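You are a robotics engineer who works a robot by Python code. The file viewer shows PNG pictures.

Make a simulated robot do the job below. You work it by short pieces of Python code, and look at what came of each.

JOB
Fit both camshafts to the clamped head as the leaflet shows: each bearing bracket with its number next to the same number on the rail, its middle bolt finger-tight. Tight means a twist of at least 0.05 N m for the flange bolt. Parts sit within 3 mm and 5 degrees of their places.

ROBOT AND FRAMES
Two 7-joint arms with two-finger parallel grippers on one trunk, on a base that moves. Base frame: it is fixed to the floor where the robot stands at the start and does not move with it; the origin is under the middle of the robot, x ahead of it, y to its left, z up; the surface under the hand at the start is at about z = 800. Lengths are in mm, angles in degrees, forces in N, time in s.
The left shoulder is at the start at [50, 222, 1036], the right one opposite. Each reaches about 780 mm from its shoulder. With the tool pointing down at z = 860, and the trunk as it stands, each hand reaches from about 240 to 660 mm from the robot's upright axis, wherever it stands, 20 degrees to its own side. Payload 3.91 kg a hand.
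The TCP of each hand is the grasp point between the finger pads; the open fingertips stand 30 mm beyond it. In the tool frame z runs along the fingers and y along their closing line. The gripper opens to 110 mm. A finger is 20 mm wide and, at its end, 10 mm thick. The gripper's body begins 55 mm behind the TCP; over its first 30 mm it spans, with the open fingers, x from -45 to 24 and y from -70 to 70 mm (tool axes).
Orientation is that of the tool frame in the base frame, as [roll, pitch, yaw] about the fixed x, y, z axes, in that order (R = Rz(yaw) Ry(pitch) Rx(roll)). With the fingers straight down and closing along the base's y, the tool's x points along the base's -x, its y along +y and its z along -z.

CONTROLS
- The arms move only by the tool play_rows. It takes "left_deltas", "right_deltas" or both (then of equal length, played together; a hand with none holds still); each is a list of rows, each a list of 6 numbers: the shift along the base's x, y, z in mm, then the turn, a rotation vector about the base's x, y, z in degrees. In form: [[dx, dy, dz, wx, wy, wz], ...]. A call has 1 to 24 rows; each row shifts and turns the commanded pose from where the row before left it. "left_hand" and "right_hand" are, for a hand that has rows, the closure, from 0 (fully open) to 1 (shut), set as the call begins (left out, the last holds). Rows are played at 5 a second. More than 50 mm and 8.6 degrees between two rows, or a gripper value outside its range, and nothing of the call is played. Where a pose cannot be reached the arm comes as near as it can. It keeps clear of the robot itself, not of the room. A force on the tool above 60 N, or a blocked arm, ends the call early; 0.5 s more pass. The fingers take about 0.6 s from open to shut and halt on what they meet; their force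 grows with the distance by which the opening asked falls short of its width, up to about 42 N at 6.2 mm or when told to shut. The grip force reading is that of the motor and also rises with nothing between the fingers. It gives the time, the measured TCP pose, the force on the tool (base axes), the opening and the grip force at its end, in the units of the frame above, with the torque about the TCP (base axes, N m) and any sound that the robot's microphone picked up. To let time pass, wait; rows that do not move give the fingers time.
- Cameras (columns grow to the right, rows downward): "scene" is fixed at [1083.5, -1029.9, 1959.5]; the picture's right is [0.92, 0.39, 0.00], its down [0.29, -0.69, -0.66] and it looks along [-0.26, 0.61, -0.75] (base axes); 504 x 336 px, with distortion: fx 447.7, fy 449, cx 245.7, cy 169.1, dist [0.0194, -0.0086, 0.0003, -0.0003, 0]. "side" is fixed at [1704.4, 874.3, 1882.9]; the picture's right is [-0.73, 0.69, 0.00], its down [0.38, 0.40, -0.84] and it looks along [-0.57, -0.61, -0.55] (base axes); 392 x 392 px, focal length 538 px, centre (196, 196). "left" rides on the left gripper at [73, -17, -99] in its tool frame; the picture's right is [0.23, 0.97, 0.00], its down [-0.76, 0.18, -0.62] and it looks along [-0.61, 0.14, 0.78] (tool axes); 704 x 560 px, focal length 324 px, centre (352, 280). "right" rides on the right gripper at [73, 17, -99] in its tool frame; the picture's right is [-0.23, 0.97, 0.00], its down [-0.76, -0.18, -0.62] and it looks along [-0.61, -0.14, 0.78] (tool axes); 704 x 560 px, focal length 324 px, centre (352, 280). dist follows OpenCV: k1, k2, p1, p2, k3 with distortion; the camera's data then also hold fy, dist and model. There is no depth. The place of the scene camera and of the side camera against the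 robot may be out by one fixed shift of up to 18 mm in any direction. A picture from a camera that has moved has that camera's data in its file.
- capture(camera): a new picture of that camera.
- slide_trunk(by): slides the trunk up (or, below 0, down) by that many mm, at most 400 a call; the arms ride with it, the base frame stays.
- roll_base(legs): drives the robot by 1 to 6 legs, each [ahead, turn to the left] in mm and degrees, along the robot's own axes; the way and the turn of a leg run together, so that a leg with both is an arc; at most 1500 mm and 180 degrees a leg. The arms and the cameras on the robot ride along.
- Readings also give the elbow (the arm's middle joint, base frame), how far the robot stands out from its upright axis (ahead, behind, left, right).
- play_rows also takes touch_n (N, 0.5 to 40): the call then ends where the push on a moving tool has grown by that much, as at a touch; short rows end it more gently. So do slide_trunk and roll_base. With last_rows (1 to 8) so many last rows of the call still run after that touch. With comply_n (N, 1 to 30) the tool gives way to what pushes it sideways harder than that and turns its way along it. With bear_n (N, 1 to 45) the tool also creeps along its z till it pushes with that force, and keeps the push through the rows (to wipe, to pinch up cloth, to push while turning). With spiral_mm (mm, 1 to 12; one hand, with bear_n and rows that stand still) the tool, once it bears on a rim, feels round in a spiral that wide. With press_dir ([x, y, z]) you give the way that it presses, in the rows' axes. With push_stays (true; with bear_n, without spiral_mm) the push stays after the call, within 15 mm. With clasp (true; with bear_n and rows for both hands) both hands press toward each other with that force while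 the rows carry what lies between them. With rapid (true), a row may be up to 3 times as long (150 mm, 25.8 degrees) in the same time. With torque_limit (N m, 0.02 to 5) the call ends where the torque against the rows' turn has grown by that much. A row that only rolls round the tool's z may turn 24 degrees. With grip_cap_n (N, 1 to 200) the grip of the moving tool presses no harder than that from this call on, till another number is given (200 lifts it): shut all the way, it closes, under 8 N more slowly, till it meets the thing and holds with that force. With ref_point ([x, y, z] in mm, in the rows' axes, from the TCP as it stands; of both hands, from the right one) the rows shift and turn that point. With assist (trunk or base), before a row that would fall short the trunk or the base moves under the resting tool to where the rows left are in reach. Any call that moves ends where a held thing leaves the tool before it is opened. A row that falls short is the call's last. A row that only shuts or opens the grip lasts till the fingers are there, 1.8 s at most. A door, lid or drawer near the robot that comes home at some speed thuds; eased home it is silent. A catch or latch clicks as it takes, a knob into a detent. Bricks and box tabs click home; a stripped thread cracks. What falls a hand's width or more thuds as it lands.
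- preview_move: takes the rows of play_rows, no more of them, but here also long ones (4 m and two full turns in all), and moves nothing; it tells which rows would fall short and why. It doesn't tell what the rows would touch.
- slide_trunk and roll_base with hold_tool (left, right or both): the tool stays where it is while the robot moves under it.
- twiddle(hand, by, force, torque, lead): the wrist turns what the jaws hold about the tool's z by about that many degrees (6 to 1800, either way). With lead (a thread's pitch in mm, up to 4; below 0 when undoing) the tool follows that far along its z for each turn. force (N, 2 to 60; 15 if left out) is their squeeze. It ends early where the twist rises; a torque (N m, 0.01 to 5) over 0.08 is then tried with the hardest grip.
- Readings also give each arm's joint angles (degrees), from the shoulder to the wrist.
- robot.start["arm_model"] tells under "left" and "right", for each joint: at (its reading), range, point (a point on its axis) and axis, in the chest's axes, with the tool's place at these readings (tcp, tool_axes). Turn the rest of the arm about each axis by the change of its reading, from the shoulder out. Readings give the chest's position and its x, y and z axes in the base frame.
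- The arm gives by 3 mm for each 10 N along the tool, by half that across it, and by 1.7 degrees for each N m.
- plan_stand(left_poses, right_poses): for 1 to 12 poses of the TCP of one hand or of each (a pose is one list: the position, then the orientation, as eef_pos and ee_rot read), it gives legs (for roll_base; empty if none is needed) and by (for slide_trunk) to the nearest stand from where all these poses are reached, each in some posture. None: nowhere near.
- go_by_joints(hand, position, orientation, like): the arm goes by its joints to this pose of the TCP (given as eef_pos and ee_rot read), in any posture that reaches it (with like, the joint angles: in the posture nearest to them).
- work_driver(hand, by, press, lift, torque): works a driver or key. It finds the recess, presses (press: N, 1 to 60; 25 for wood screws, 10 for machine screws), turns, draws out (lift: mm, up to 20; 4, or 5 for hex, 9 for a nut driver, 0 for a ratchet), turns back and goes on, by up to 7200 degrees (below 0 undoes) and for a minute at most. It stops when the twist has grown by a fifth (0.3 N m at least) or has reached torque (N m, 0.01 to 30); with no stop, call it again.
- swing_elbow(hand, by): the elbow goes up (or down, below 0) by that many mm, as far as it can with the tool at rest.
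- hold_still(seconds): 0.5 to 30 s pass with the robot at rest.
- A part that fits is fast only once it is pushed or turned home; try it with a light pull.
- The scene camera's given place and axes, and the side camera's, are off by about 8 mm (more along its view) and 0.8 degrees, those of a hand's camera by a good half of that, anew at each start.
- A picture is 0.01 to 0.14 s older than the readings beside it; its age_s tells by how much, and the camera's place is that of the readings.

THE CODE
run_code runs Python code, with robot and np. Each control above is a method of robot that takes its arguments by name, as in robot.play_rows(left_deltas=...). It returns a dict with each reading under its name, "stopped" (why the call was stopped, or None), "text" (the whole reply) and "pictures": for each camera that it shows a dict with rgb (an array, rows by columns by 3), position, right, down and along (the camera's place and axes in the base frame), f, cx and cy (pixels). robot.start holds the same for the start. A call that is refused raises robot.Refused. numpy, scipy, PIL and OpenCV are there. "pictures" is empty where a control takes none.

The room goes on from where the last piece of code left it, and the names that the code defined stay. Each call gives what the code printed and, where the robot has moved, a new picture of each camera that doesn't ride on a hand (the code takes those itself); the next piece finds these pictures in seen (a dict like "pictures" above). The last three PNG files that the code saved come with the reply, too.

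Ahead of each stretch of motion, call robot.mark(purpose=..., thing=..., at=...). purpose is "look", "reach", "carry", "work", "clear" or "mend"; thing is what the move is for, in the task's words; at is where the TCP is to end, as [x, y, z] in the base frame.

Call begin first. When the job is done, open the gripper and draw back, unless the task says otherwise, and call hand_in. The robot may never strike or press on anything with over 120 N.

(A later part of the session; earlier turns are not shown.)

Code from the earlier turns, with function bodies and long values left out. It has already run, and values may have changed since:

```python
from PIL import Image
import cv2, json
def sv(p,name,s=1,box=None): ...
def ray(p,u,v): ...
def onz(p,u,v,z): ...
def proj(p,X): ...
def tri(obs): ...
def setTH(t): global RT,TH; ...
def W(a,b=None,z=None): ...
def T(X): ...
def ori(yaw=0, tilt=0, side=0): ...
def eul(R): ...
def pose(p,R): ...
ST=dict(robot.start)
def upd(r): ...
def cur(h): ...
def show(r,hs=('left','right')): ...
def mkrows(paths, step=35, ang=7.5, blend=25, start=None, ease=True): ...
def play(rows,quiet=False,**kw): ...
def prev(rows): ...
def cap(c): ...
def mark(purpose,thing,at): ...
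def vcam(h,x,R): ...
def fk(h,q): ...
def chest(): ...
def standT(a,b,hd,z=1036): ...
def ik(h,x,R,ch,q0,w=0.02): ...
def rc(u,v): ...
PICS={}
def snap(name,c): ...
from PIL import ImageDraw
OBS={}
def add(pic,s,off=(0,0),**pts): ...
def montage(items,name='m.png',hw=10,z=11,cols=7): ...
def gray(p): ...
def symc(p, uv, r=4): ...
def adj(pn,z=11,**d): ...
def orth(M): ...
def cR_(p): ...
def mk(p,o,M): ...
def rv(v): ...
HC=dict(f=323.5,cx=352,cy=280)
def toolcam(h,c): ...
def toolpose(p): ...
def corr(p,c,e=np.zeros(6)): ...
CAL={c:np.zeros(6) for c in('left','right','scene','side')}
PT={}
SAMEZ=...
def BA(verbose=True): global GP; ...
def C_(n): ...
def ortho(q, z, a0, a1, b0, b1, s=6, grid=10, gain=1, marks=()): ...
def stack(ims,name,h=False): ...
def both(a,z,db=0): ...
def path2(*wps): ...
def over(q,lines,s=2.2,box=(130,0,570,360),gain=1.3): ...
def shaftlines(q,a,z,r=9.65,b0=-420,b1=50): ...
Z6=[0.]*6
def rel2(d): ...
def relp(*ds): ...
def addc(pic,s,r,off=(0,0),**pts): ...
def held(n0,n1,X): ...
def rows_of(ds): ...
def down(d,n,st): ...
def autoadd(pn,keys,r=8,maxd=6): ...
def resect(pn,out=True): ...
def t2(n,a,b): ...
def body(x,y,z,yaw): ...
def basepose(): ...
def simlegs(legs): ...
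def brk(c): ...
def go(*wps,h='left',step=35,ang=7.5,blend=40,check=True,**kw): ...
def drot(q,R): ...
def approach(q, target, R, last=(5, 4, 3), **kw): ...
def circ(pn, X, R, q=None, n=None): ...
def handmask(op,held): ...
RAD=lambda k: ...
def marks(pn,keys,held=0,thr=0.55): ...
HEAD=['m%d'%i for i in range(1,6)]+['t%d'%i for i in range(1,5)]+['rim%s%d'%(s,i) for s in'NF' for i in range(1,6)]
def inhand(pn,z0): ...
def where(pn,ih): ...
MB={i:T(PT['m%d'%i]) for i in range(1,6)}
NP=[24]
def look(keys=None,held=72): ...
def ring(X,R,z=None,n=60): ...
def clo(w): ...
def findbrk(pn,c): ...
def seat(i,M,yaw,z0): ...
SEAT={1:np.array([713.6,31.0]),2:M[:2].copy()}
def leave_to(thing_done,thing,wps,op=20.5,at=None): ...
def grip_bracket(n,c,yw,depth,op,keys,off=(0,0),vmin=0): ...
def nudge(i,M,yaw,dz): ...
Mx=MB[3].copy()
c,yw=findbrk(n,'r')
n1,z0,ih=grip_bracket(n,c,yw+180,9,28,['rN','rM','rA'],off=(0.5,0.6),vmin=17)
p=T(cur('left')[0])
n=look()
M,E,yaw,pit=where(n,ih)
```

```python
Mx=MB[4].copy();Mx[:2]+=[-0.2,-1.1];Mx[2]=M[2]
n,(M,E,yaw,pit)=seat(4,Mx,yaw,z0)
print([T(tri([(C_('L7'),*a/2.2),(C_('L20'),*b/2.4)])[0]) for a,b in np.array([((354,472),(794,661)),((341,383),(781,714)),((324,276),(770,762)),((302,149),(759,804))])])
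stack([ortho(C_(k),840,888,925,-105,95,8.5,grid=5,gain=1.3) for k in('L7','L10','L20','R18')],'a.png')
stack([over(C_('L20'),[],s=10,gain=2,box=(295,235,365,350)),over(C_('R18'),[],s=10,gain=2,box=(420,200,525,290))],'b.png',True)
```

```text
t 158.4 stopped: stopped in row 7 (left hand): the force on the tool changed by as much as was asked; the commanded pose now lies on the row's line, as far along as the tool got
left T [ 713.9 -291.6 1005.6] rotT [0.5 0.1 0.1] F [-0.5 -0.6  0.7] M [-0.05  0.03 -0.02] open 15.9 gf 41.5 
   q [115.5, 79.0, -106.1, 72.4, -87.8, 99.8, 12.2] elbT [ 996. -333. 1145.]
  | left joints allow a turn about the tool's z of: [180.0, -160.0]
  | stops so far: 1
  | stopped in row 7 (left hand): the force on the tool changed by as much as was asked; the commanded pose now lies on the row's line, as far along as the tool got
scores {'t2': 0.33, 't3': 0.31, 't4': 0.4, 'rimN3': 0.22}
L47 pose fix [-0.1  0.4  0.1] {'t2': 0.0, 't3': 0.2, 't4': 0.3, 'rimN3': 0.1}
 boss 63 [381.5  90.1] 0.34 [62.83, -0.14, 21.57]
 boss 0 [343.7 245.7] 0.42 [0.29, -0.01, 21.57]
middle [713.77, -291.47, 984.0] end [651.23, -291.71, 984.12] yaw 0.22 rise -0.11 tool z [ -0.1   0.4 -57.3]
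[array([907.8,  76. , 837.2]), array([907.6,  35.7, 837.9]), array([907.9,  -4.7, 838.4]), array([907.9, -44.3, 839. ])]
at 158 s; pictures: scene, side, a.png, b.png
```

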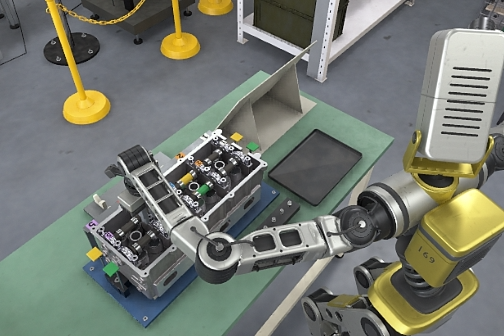

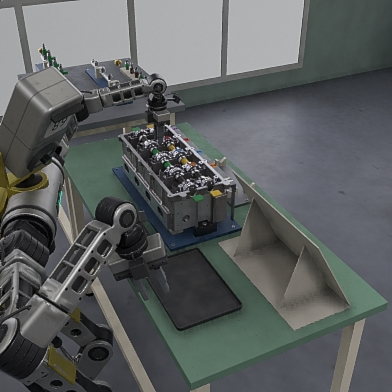

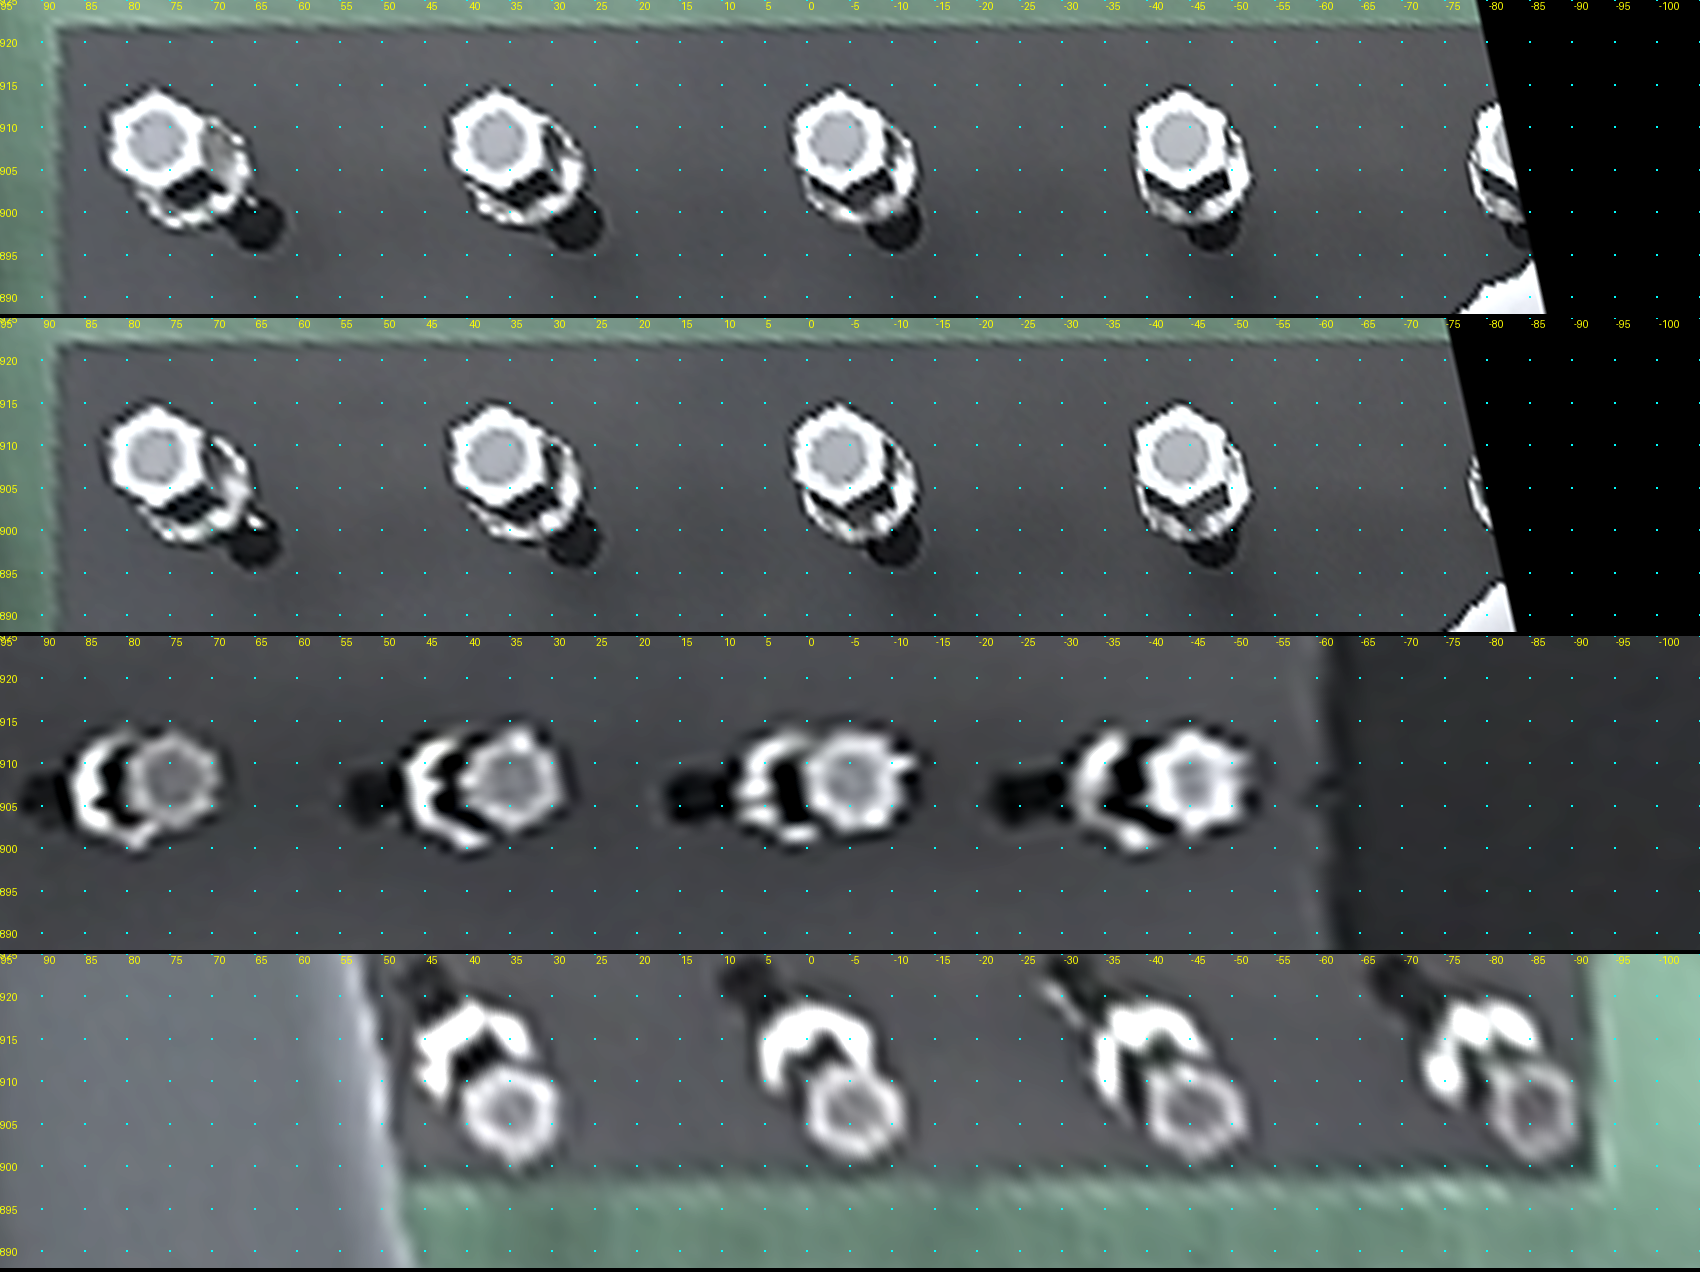

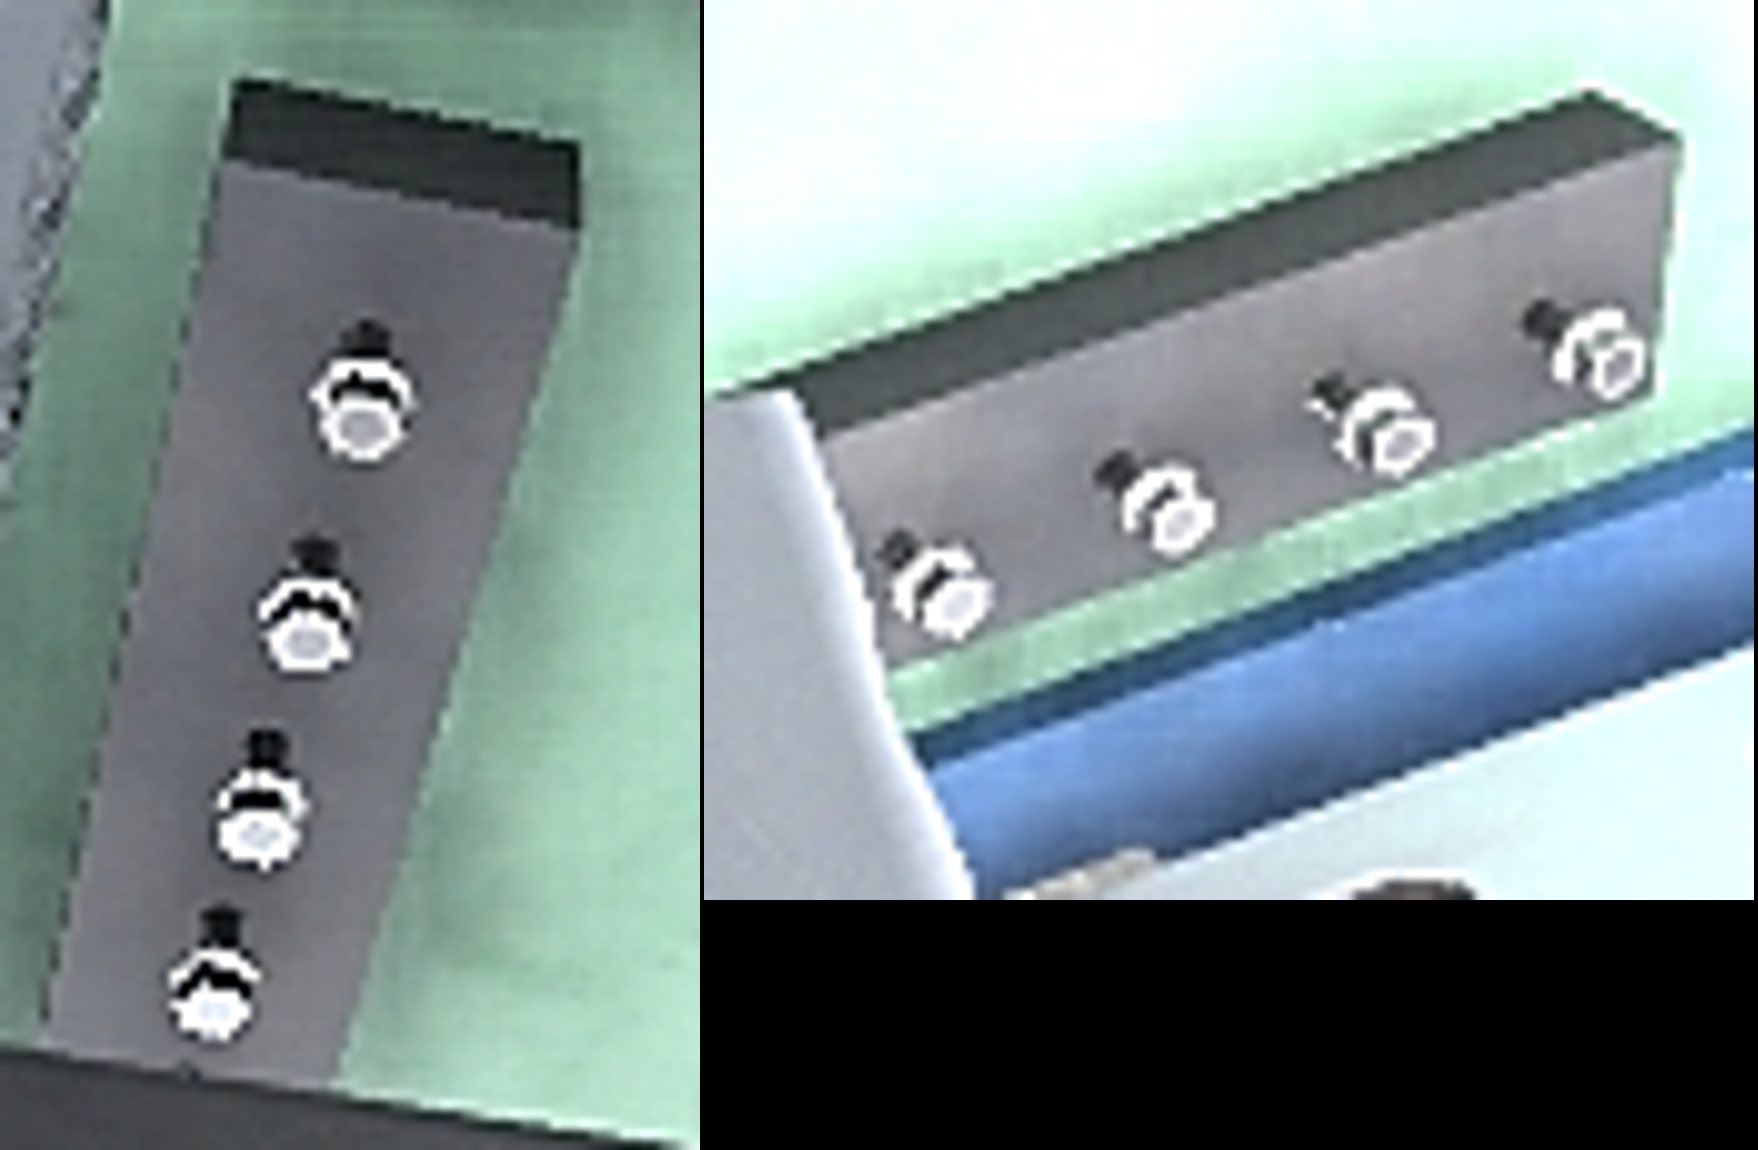

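```python
HEAD.remove('m4');SEAT[4]=M[:2].copy()
for pn,row,pts in(('L7',0,{1:(157,140),2:(497,140),3:(838,140),4:(1178,141)}),('L10',1,{1:(156,455),2:(497,455),3:(838,455),4:(1178,455)}),('L20',2,{1:(172,781),2:(516,781),3:(856,780),4:(1194,780)}),('R18',3,{2:(512,1113),3:(854,1111),4:(1194,1111),5:(1534,1111)})):
    for i,(x,y) in pts.items(): OBS[(pn,'k%d'%i)]=proj(C_(pn),W(925-(y-318*row)/8.5,95-x/8.5,840))
SAMEZ.append(['k%d'%i for i in range(1,6)]);BA(False)
KB={i:T(PT['k%d'%i]) for i in range(1,6)};print(KB)
_R=RAD;RAD=lambda k: 4.8 if k[0]=='k' else _R(k)
prev(mkrows({'left':[(W(*w[:3]),ori(w[3])) for w in [(714,-291,1040,360),(907,-4,1030,200),(907,-4,865,180),(907,-4,1050,220),(714,-185,1050,290),(907,-84,1030,200),(907,-84,865,180),(907,-84,1050,220),(714,-396,1050,320),(714,-396,1015,320)]]}))
k=KB[3]
r=leave_to('bearing bracket 4','flange bolt',[(895,-20,1040,230),(k[0],k[1],960,185),(k[0],k[1],885,180)],op=21)
n=look(['k%d'%i for i in range(1,6)]+['plateFL'],0);q=C_(n);print(q['Rc'].T@(PT['k3']-q['tcpc']))
sv(np.clip(PICS[n]['rgb']*1.3,0,255),'a.png',2.4,(0,0,704,380))
```

```text
rms 0.15913319105352366 big []
left [ 4.71  4.1  -3.69  0.33  0.11  0.43]
right [ 1.67  1.96 -1.2   0.05  0.41 -0.1 ]
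scene [ -6.9   14.94 -24.41   0.14  -0.57   0.07]
side [ -2.99   0.36 -12.82  -0.28   0.2   -0.1 ]
GP [  9.67  29.35   0.58  23.46 -64.39  45.68  23.29 -64.28  25.14]
{1: array([907.9,  75.6, 841.5]), 2: array([907.8,  35.7, 841.5]), 3: array([907.9,  -4.2, 841.5]), 4: array([907.8, -43.9, 841.5]), 5: array([907.9, -84. , 841.5])}
preview: every row is in reach
preview: every row is in reach
open 21.4
t 165.5 stopped: None
left T [905.2  -3.6 885. ] rotT [  -0.3    0.2 -179.8] F [-1.  -0.1 -0.3] M [ 0.    0.03 -0.01] open 21.4 gf 0.0 
   q [97.3, 65.7, -108.4, 133.6, -95.7, 79.2, -92.8] elbT [ 937. -284. 1131.]
  | left joints allow a turn about the tool's z of: [80.0, -260.0]
  | stops so far: 1
scores {'k1': 0.34, 'k2': 0.24, 'k3': 0.28, 'k4': 0.29, 'k5': 0.3, 'plateFL': 0.36}
L48 pose fix [-0.1  0.1 -0.4] {'k1': 0.1, 'k2': 0.1, 'k3': 0.2, 'k4': 0.2, 'k5': 0.1, 'plateFL': 0.6}
[ 2.4  0.4 42.7]
at 165 s; pictures: scene, side, a.png
```

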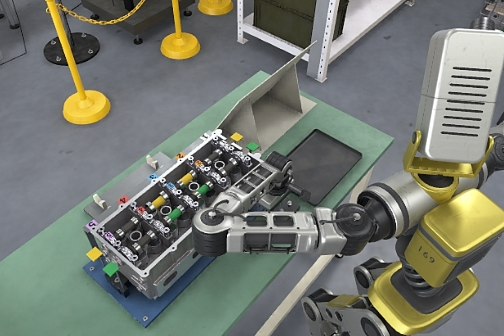

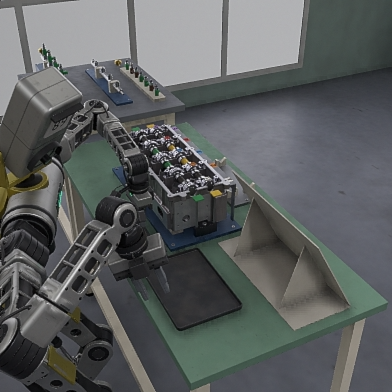

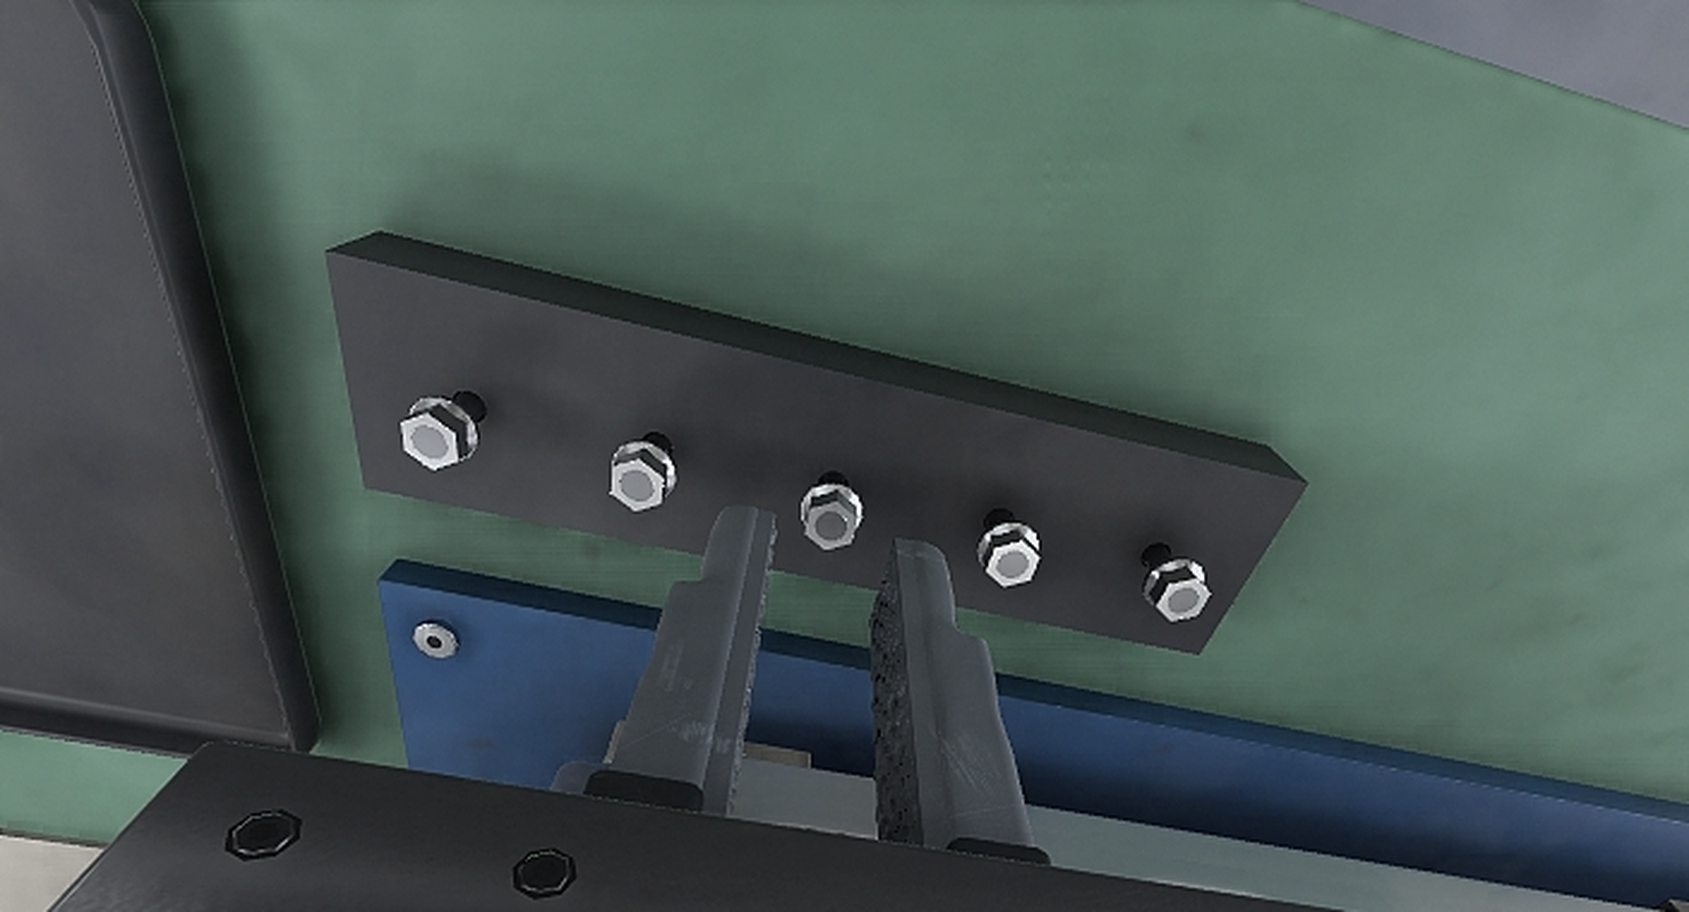

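```python
def vortho(q,X,s=25,w=10,z0=-26,z1=4,gain=1.6):
    # view on the upright plane through X that faces the camera
    v=X-q['position'];u=np.cross(v,[0,0,1]);u/=np.linalg.norm(u)
    U,Z=np.meshgrid((np.arange(2*w*s)+.5)/s-w,z1-(np.arange(int((z1-z0)*s))+.5)/s)
    uv=proj(q,X+U[...,None]*u+Z[...,None]*np.array([0,0,1.])).astype(np.float32)-.5
    im=Image.fromarray(np.clip(cv2.remap(np.array(q['rgb'],dtype=np.uint8),uv[...,0],uv[...,1],cv2.INTER_CUBIC)*float(gain),0,255).astype(np.uint8));d=ImageDraw.Draw(im)
    for z in range(int(z0),int(z1)+1,2): d.text((0,(z1-z)*s-5),str(z),fill=(255,255,0));d.line([w*s-3,(z1-z)*s,w*s+3,(z1-z)*s],fill=(255,0,0))
    return im
stack([vortho(q,PT['k%d'%i],s=20,z1=10,z0=-28) for i in(1,3,4,5)],'a.png',True)
for i in(1,3,4,5): v=PT['k%d'%i]-q['position'];print(i,-v[2]/np.linalg.norm(v[:2]))
```

```text
1 1.4487816032781866
3 1.916793951914423
4 1.5898625245602194
5 1.2210123507918467
at 165 s; pictures: a.png
```

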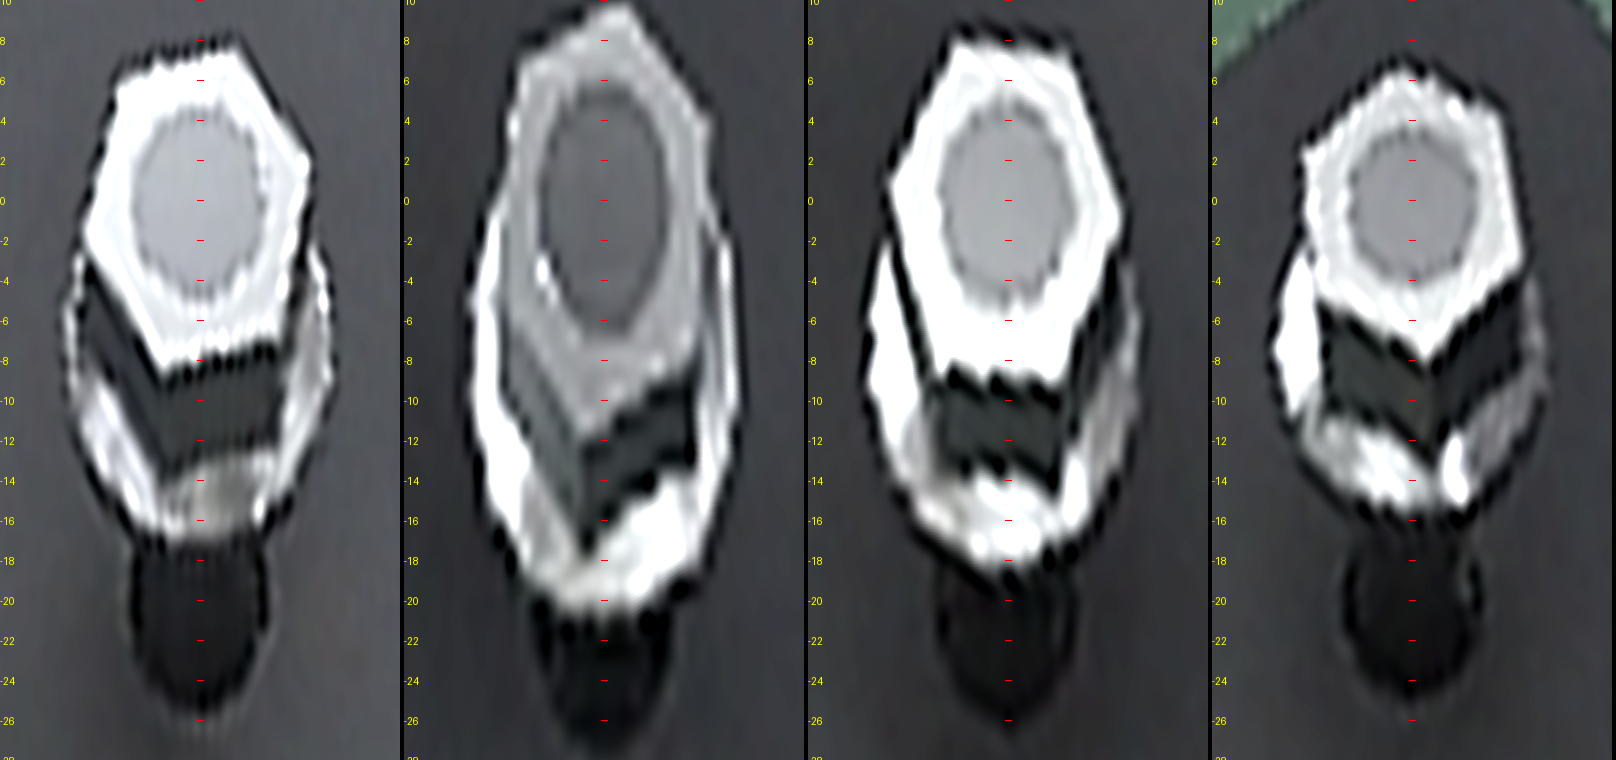

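```python
KS=['k%d'%i for i in range(1,6)]
def bolt_down(n,i,gain=.8):
    q=C_(n);k=KB[i];p=T(q['tcpc']);t=np.array([k[0],k[1],k[2]+25.2]);t[:2]=p[:2]+gain*(t[:2]-p[:2])
    r=approach(q,t,ori(180),last=(4,3),touch_n=5,quiet=True);assert not r['stopped']
    return bolt_see(i)
def bolt_see(i):
    n=look(KS+['plateFL'],0);q=C_(n);v=q['Rc'].T@(PT['k%d'%i]-q['tcpc']);print('head top in tool',v);return n,v
def bolt_ok(v): return abs(v[0])<1.3 and abs(v[1])<1.3 and 24.2<v[2]<26.6
def bolt_trim(n,v,i):
    d=C_(n)['Rc']@(v-[0,0,25.3])*.75
    play({'left':[[float(x) for x in d]+[0,0,0]]},quiet=True);return bolt_see(i)
def bolt_grip():
    r=play({'left':[Z6]*2},left_hand=1);NP[0]+=1;n='L%d'%NP[0];snap(n,'left');return n
n,v=bolt_down(n,3)
if not bolt_ok(v): n,v=bolt_trim(n,v,3)
n1=bolt_grip() if bolt_ok(v) else n
stack([over(C_(k),[],s=5,gain=1.6,box=(260,170,430,310)) for k in(n,n1)],'a.png',True)
```

```text
delta [  2.1  -0.1 -17.5] [-0.3  0.2 -0.2]
scores {'k1': 0.29, 'k2': 0.31, 'k3': 0.34, 'k4': 0.32, 'k5': 0.29, 'plateFL': 0.5}
L49 pose fix [-0.4 -0.3 -0.8] {'k1': 0.1, 'k2': 0.2, 'k3': 0.4, 'k4': 0.2, 'k5': 0.1, 'plateFL': 0.7}
head top in tool [ 0.1  1.4 26.2]
scores {'k1': 0.29, 'k2': 0.31, 'k3': 0.33, 'k4': 0.34, 'k5': 0.29, 'plateFL': 0.47}
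L50 pose fix [ 0.2 -0.1  0. ] {'k1': 0.1, 'k2': 0.1, 'k3': 0.2, 'k4': 0.1, 'k5': 0.2, 'plateFL': 0.6}
head top in tool [-0.5  0.8 25.4]
t 168.1 stopped: None
left T [908.2  -2.5 866.9] rotT [  0.   -0.2 180. ] F [-0.1  0.2 -0.7] M [0.01 0.03 0.  ] open 8.7 gf 42.2 
   q [94.7, 64.9, -109.7, 133.7, -99.6, 77.5, -91.5] elbT [ 936. -282. 1126.]
  | left joints allow a turn about the tool's z of: [80.0, -260.0]
  | stops so far: 1
at 168 s; pictures: scene, side, a.png
```

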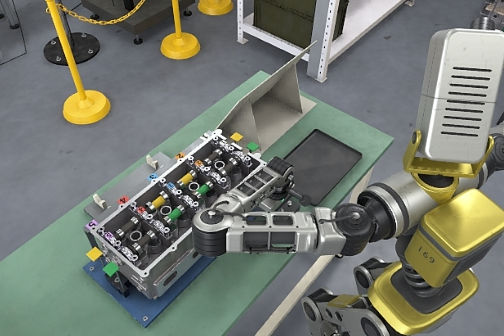

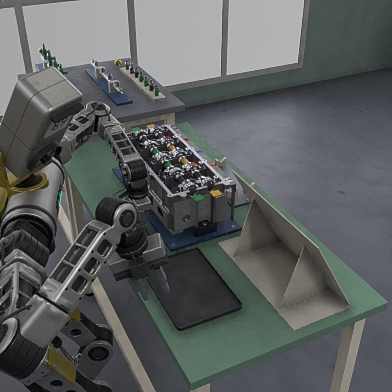

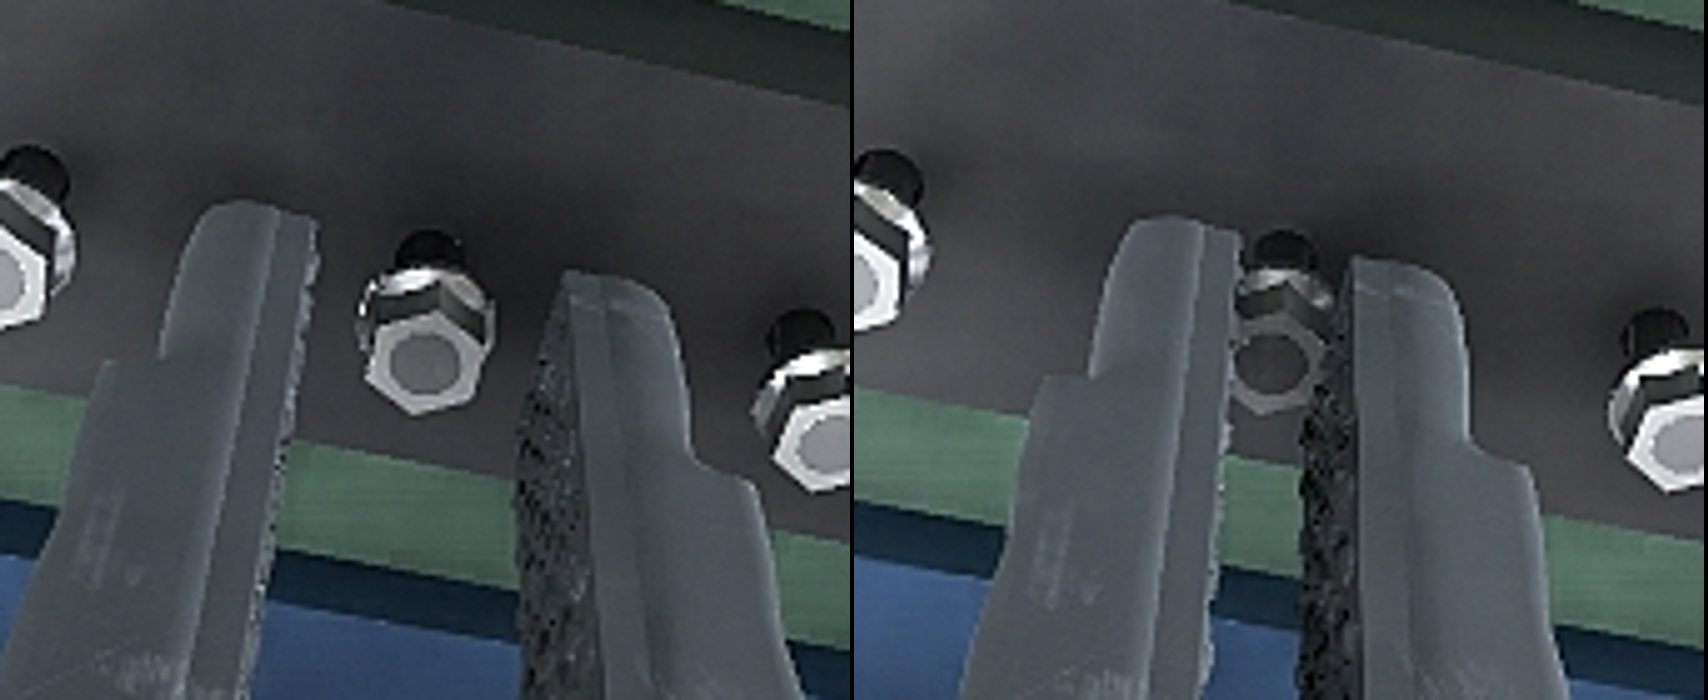

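```python
def bolt_carry(i,yaw,zh):
    mark('carry','flange bolt',W(SEAT[i][0],SEAT[i][1],1022))
    r=play({'left':rows_of([[0,0,2.5],[0,0,4.5],[0,0,5],[0,0,5],[0,0,5],[0,0,5]])},touch_n=12,quiet=True);assert not r['stopped'] and ST['left_opening']>7
    NP[0]+=1;n='L%d'%NP[0];snap(n,'left');p=T(cur('left')[0]);s=SEAT[i]
    d=s-p[:2];d/=np.linalg.norm(d)
    r=go((p[0]+d[0]*35,p[1]+d[1]*35,1068,180+(yaw-180)*.42),(s[0]-d[0]*15,s[1]-d[1]*15,1078,yaw-2),(s[0],s[1],zh,yaw),step=36,ang=8.3,blend=30)
    return n
n1=bolt_carry(3,285,1055);KS.remove('k3')
n=look(None,8);q=C_(n);print(T(q['tcpc']),T(q['Rc'][:,2])*57.3)
def tl(q,pts): return [q['tcpc']+q['Rc']@np.array(x,float) for x in pts]
def boltlines(q,x=-0.5,zt=62): return [tl(q,[(x,s*3,z) for z in np.arange(33,zt,2)]) for s in(-1,1)]+[tl(q,[(x+3*np.cos(t),3*np.sin(t),zt) for t in np.arange(0,6.28,.3)])]
stack([stack([over(C_(k),[],s=12,gain=1.8,box=(310,180,385,260)) for k in(n1,n)],None,True),over(q,[ring(W(*SEAT[3],983.1),8.2)],s=2,gain=1.1,box=(0,0,704,380))],'a.png')
```

```text
preview: every row is in reach
t 173.2 stopped: None
left T [ 712.9 -185.1 1053.3] rotT [  0.4   0.  -74.9] F [-0.4 -0.1 -0.5] M [ 0.01 -0.01  0.01] open 8.7 gf 41.9 
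   q [117.1, 69.8, -102.5, 80.1, -82.8, 104.7, -45.7] elbT [ 963. -306. 1170.]
  | left joints allow a turn about the tool's z of: [120.0, -210.0]
  | stops so far: 1
scores {'t2': 0.28, 'rimN3': 0.16, 'rimN4': 0.12, 'rimF2': 0.13, 'rimF3': 0.21, 'plateNR': 0.9}
L53 pose fix [ 0.2 -0.2 -1. ] {'t2': 0.2, 'rimN3': 0.2, 'rimN4': 0.1, 'rimF2': 0.3, 'rimF3': 0.2}
[ 713.  -185.9 1052.5] [  0.3   0.1 -57.3]
at 173 s; pictures: scene, side, a.png
```

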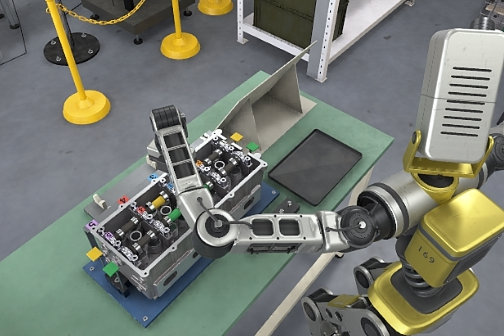

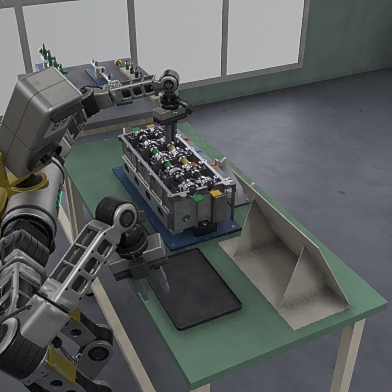

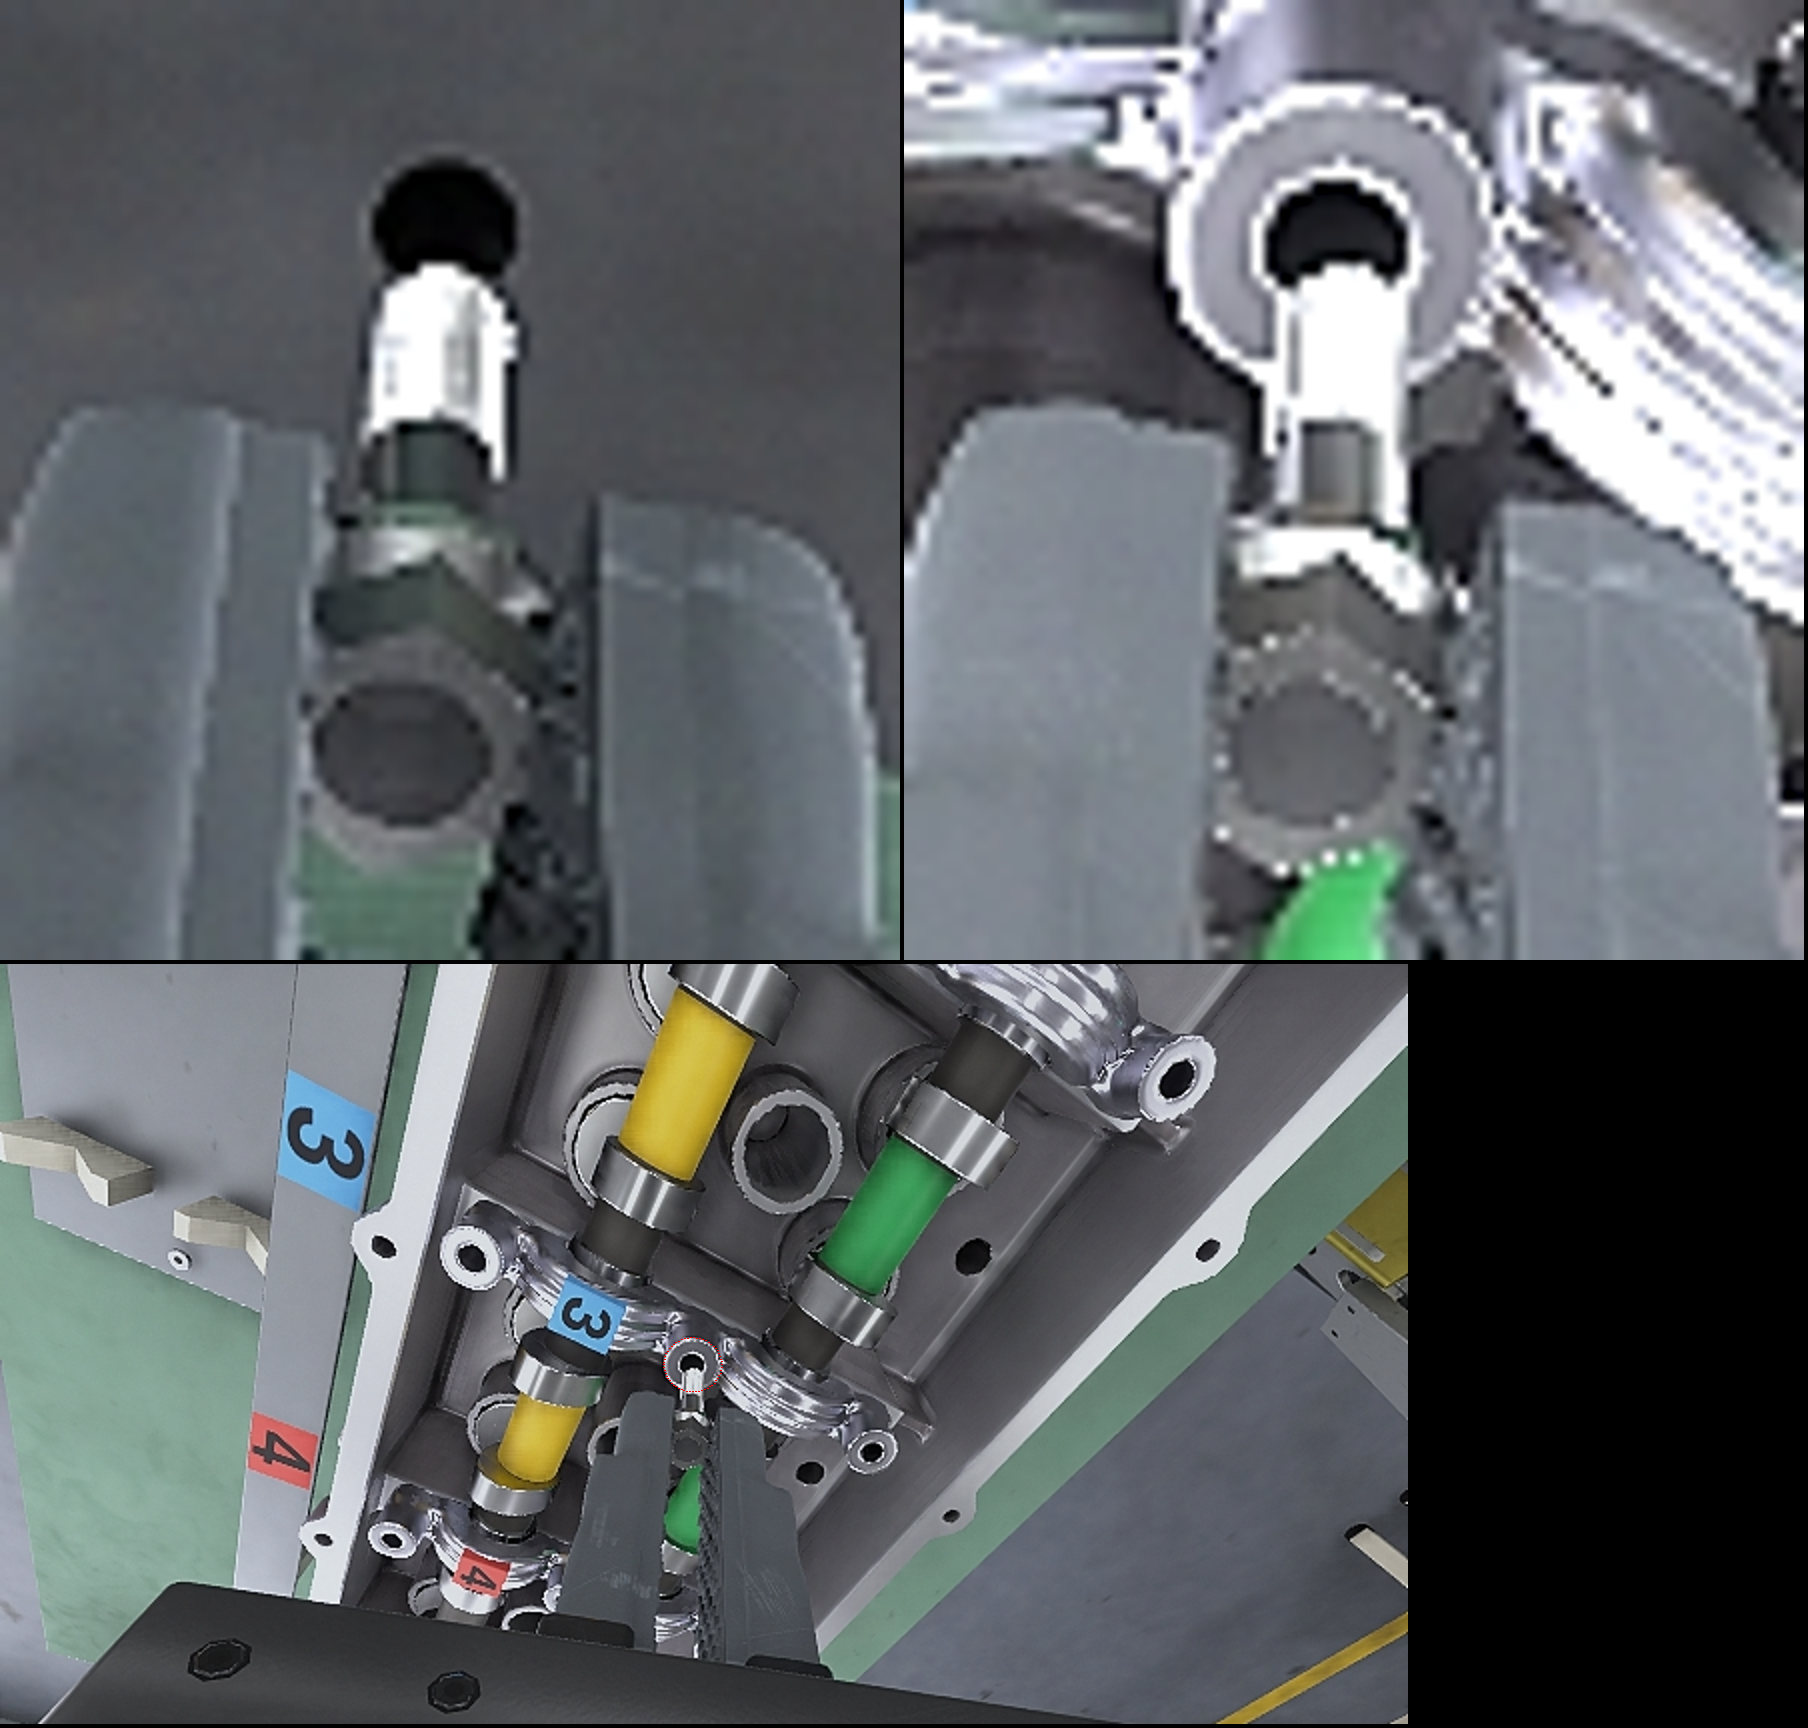

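```python
TC=mk(HC,*toolcam('left',CAL['left']))
def tz(u,v,z): o,d=ray(TC,u,v);return o+d*(z-o[2])/d[2]
print('head',tz(343.6,242.9,25.4))
for z in(58,60,62,64): print(z,'tip near edge',tz(346.7,202,z),'shank mid',tz(310+443/12,180+335/12,z))
hole=onz(q,346.0,199.8,983.2);print(T(hole),q['Rc'].T@(hole-q['tcpc']),MB[3])
for d in(-63.05,63.05):
    c_,s_=circ(n,W(SEAT[3][0]+d,SEAT[3][1],983.2),8.0,q);print(T(onz(q,*c_,983.2)),s_)
q1=C_(n1);stack([over(q1,boltlines(q1,-0.4,62),s=12,gain=1.2,box=(325,185,370,255))],'a.png')
```

```text
head [-0.6  0.1 25.4]
58 tip near edge [ 4.6 -0.2 58. ] shank mid [ 1.3  0.6 58. ]
60 tip near edge [ 3.7 -0.  60. ] shank mid [ 0.3  0.8 60. ]
62 tip near edge [ 2.8  0.1 62. ] shank mid [-0.6  1.  62. ]
64 tip near edge [ 1.9  0.3 64. ] shank mid [-1.6  1.1 64. ]
[ 713.3 -185.2  983.2] [ 0.7  0.  69.3] [ 714.1 -185.   961.2]
[ 650.5 -185.8  983.2] 0.17562776803970337
[ 776.2 -185.4  983.2] 0.3796275854110718
at 173 s; pictures: a.png
```

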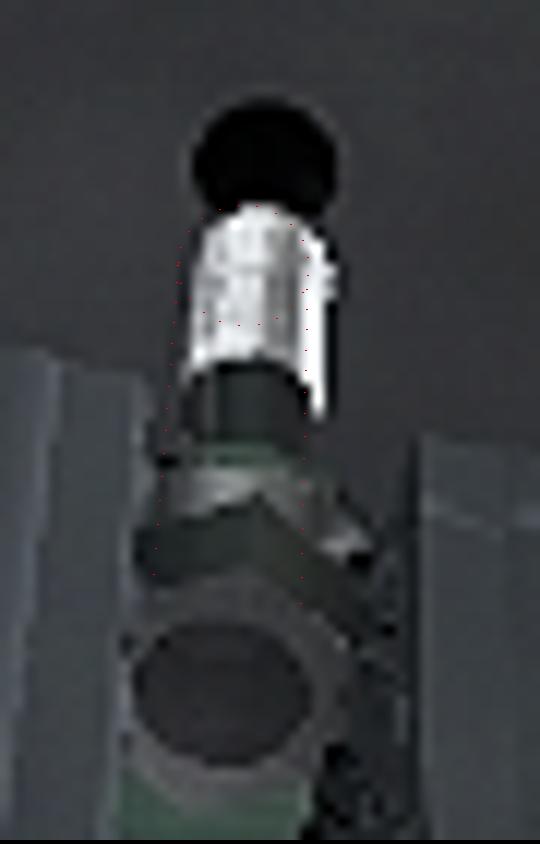

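```python
def bolt_insert(n,hole,tip,gain=.85):
    q=C_(n);tp=T(q['tcpc']+q['Rc']@np.array(tip,float));d=(np.array(hole[:2])-tp[:2])*gain;h=tp[2]-983.2;print('tip',tp,'shift',d)
    rr=[[d[0],d[1],-max(h-3,0.5)]];left=h-max(h-3,0.5)
    rr+=[[0,0,-(left+2)/2]]*2+[[0,0,-5]]*3+[[0,0,-3]]*4
    r=play({'left':rows_of(rr)},touch_n=6)
    n=look(None,8);q=C_(n);print('tip now',T(q['tcpc']+q['Rc']@np.array(tip,float)));return n
n=bolt_insert(n,[713.6,-185.3],[-0.5,0.8,62.5])
stack([over(C_(n),[],s=8,gain=1.4,box=(290,180,410,280))],'a.png')
```

```text
tip [ 714.3 -186.1  990. ] shift [-0.6  0.7]
t 175.9 stopped: stopped in row 10 (left hand): the force on the tool changed by as much as was asked; the commanded pose now lies on the row's line, as far along as the tool got
left T [ 714.  -183.8 1022.4] rotT [  0.4  -0.1 -75. ] F [ 2.6 -3.4  0.8] M [-0.05  0.    0.  ] open 8.7 gf 41.8 
   q [113.6, 71.4, -103.1, 82.7, -83.6, 100.5, -44.9] elbT [ 969. -308. 1158.]
  | left joints allow a turn about the tool's z of: [120.0, -210.0]
  | stops so far: 1
  | stopped in row 10 (left hand): the force on the tool changed by as much as was asked; the commanded pose now lies on the row's line, as far along as the tool got
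scores {'t2': 0.33, 'rimN3': 0.18, 'rimF2': 0.15, 'rimF3': 0.23, 'plateNR': 0.79}
L54 pose fix [ 0.1 -0.7 -0.8] {'t2': 0.1, 'rimN3': 0.1, 'rimF2': 0.3, 'rimF3': 0.3}
tip now [ 715.2 -184.6  959. ]
at 176 s; pictures: scene, side, a.png
```

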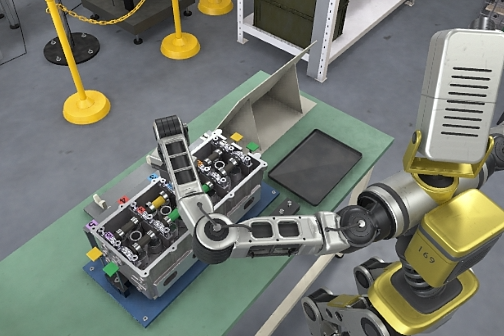

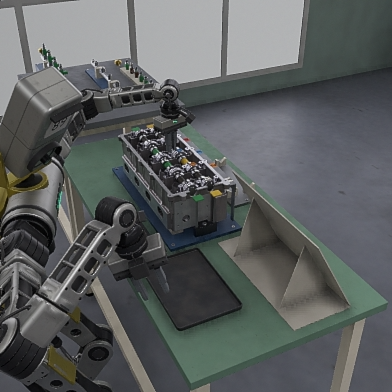

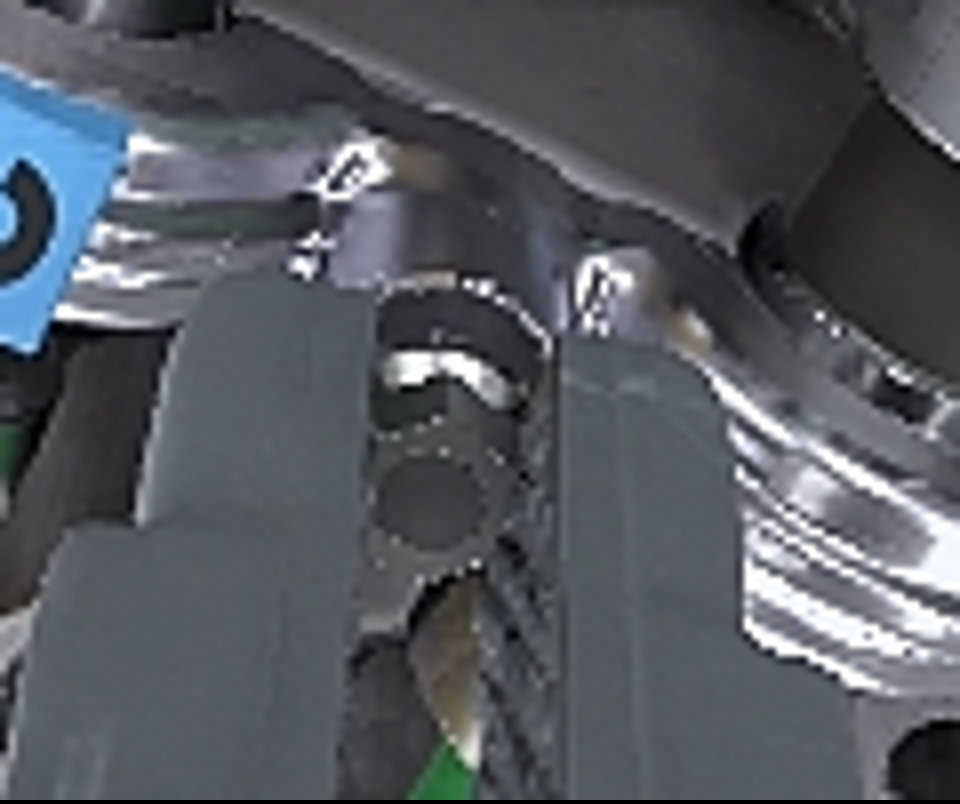

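```python
mark('work','flange bolt',W(714.1,-185,1015.5))
def twid(by,**kw):
    r=upd(robot.twiddle(hand='left',by=by,lead=1.0,torque=0.12,**kw));show(r,('left',));return r
def headz(n,i):
    # view on the upright plane through the thread's axis: 0 is the bracket's top
    return vortho(C_(n),W(MB[i][0],MB[i][1],983.2),s=16,w=13,z0=-20,z1=26,gain=1.7)
n0=n
r=twid(720)
n=look(None,8);print(T(C_(n)['tcpc']))
stack([headz(n0,3),headz(n,3),over(C_(n),[],s=7,gain=1.4,box=(290,180,410,280))],'a.png',True)
```

```text
t 204.3 stopped: None
left T [ 714.9 -184.9 1020. ] rotT [  0.2   0.  -75.8] F [ 0.6 -0.6 -0.1] M [-0.02  0.04 -0.02] open 15.9 gf 0.1 
   q [78.4, 69.5, -56.2, 83.1, -97.1, 112.3, -45.5] elbT [ 956. -303. 1103.]
  | stops so far: 1
  | fingers rolled: 720.0
  | strokes: 6
scores {'t2': 0.31, 'rimN3': 0.18, 'rimF2': 0.16, 'rimF3': 0.22, 'plateNR': 0.86}
L55 pose fix [-0.4  0.5 -0.2] {'t2': 0.2, 'rimN3': 0.1, 'rimF2': 0.1, 'rimF3': 0.1}
[ 714.1 -184.8 1019.8]
at 204 s; pictures: scene, side, a.png
```

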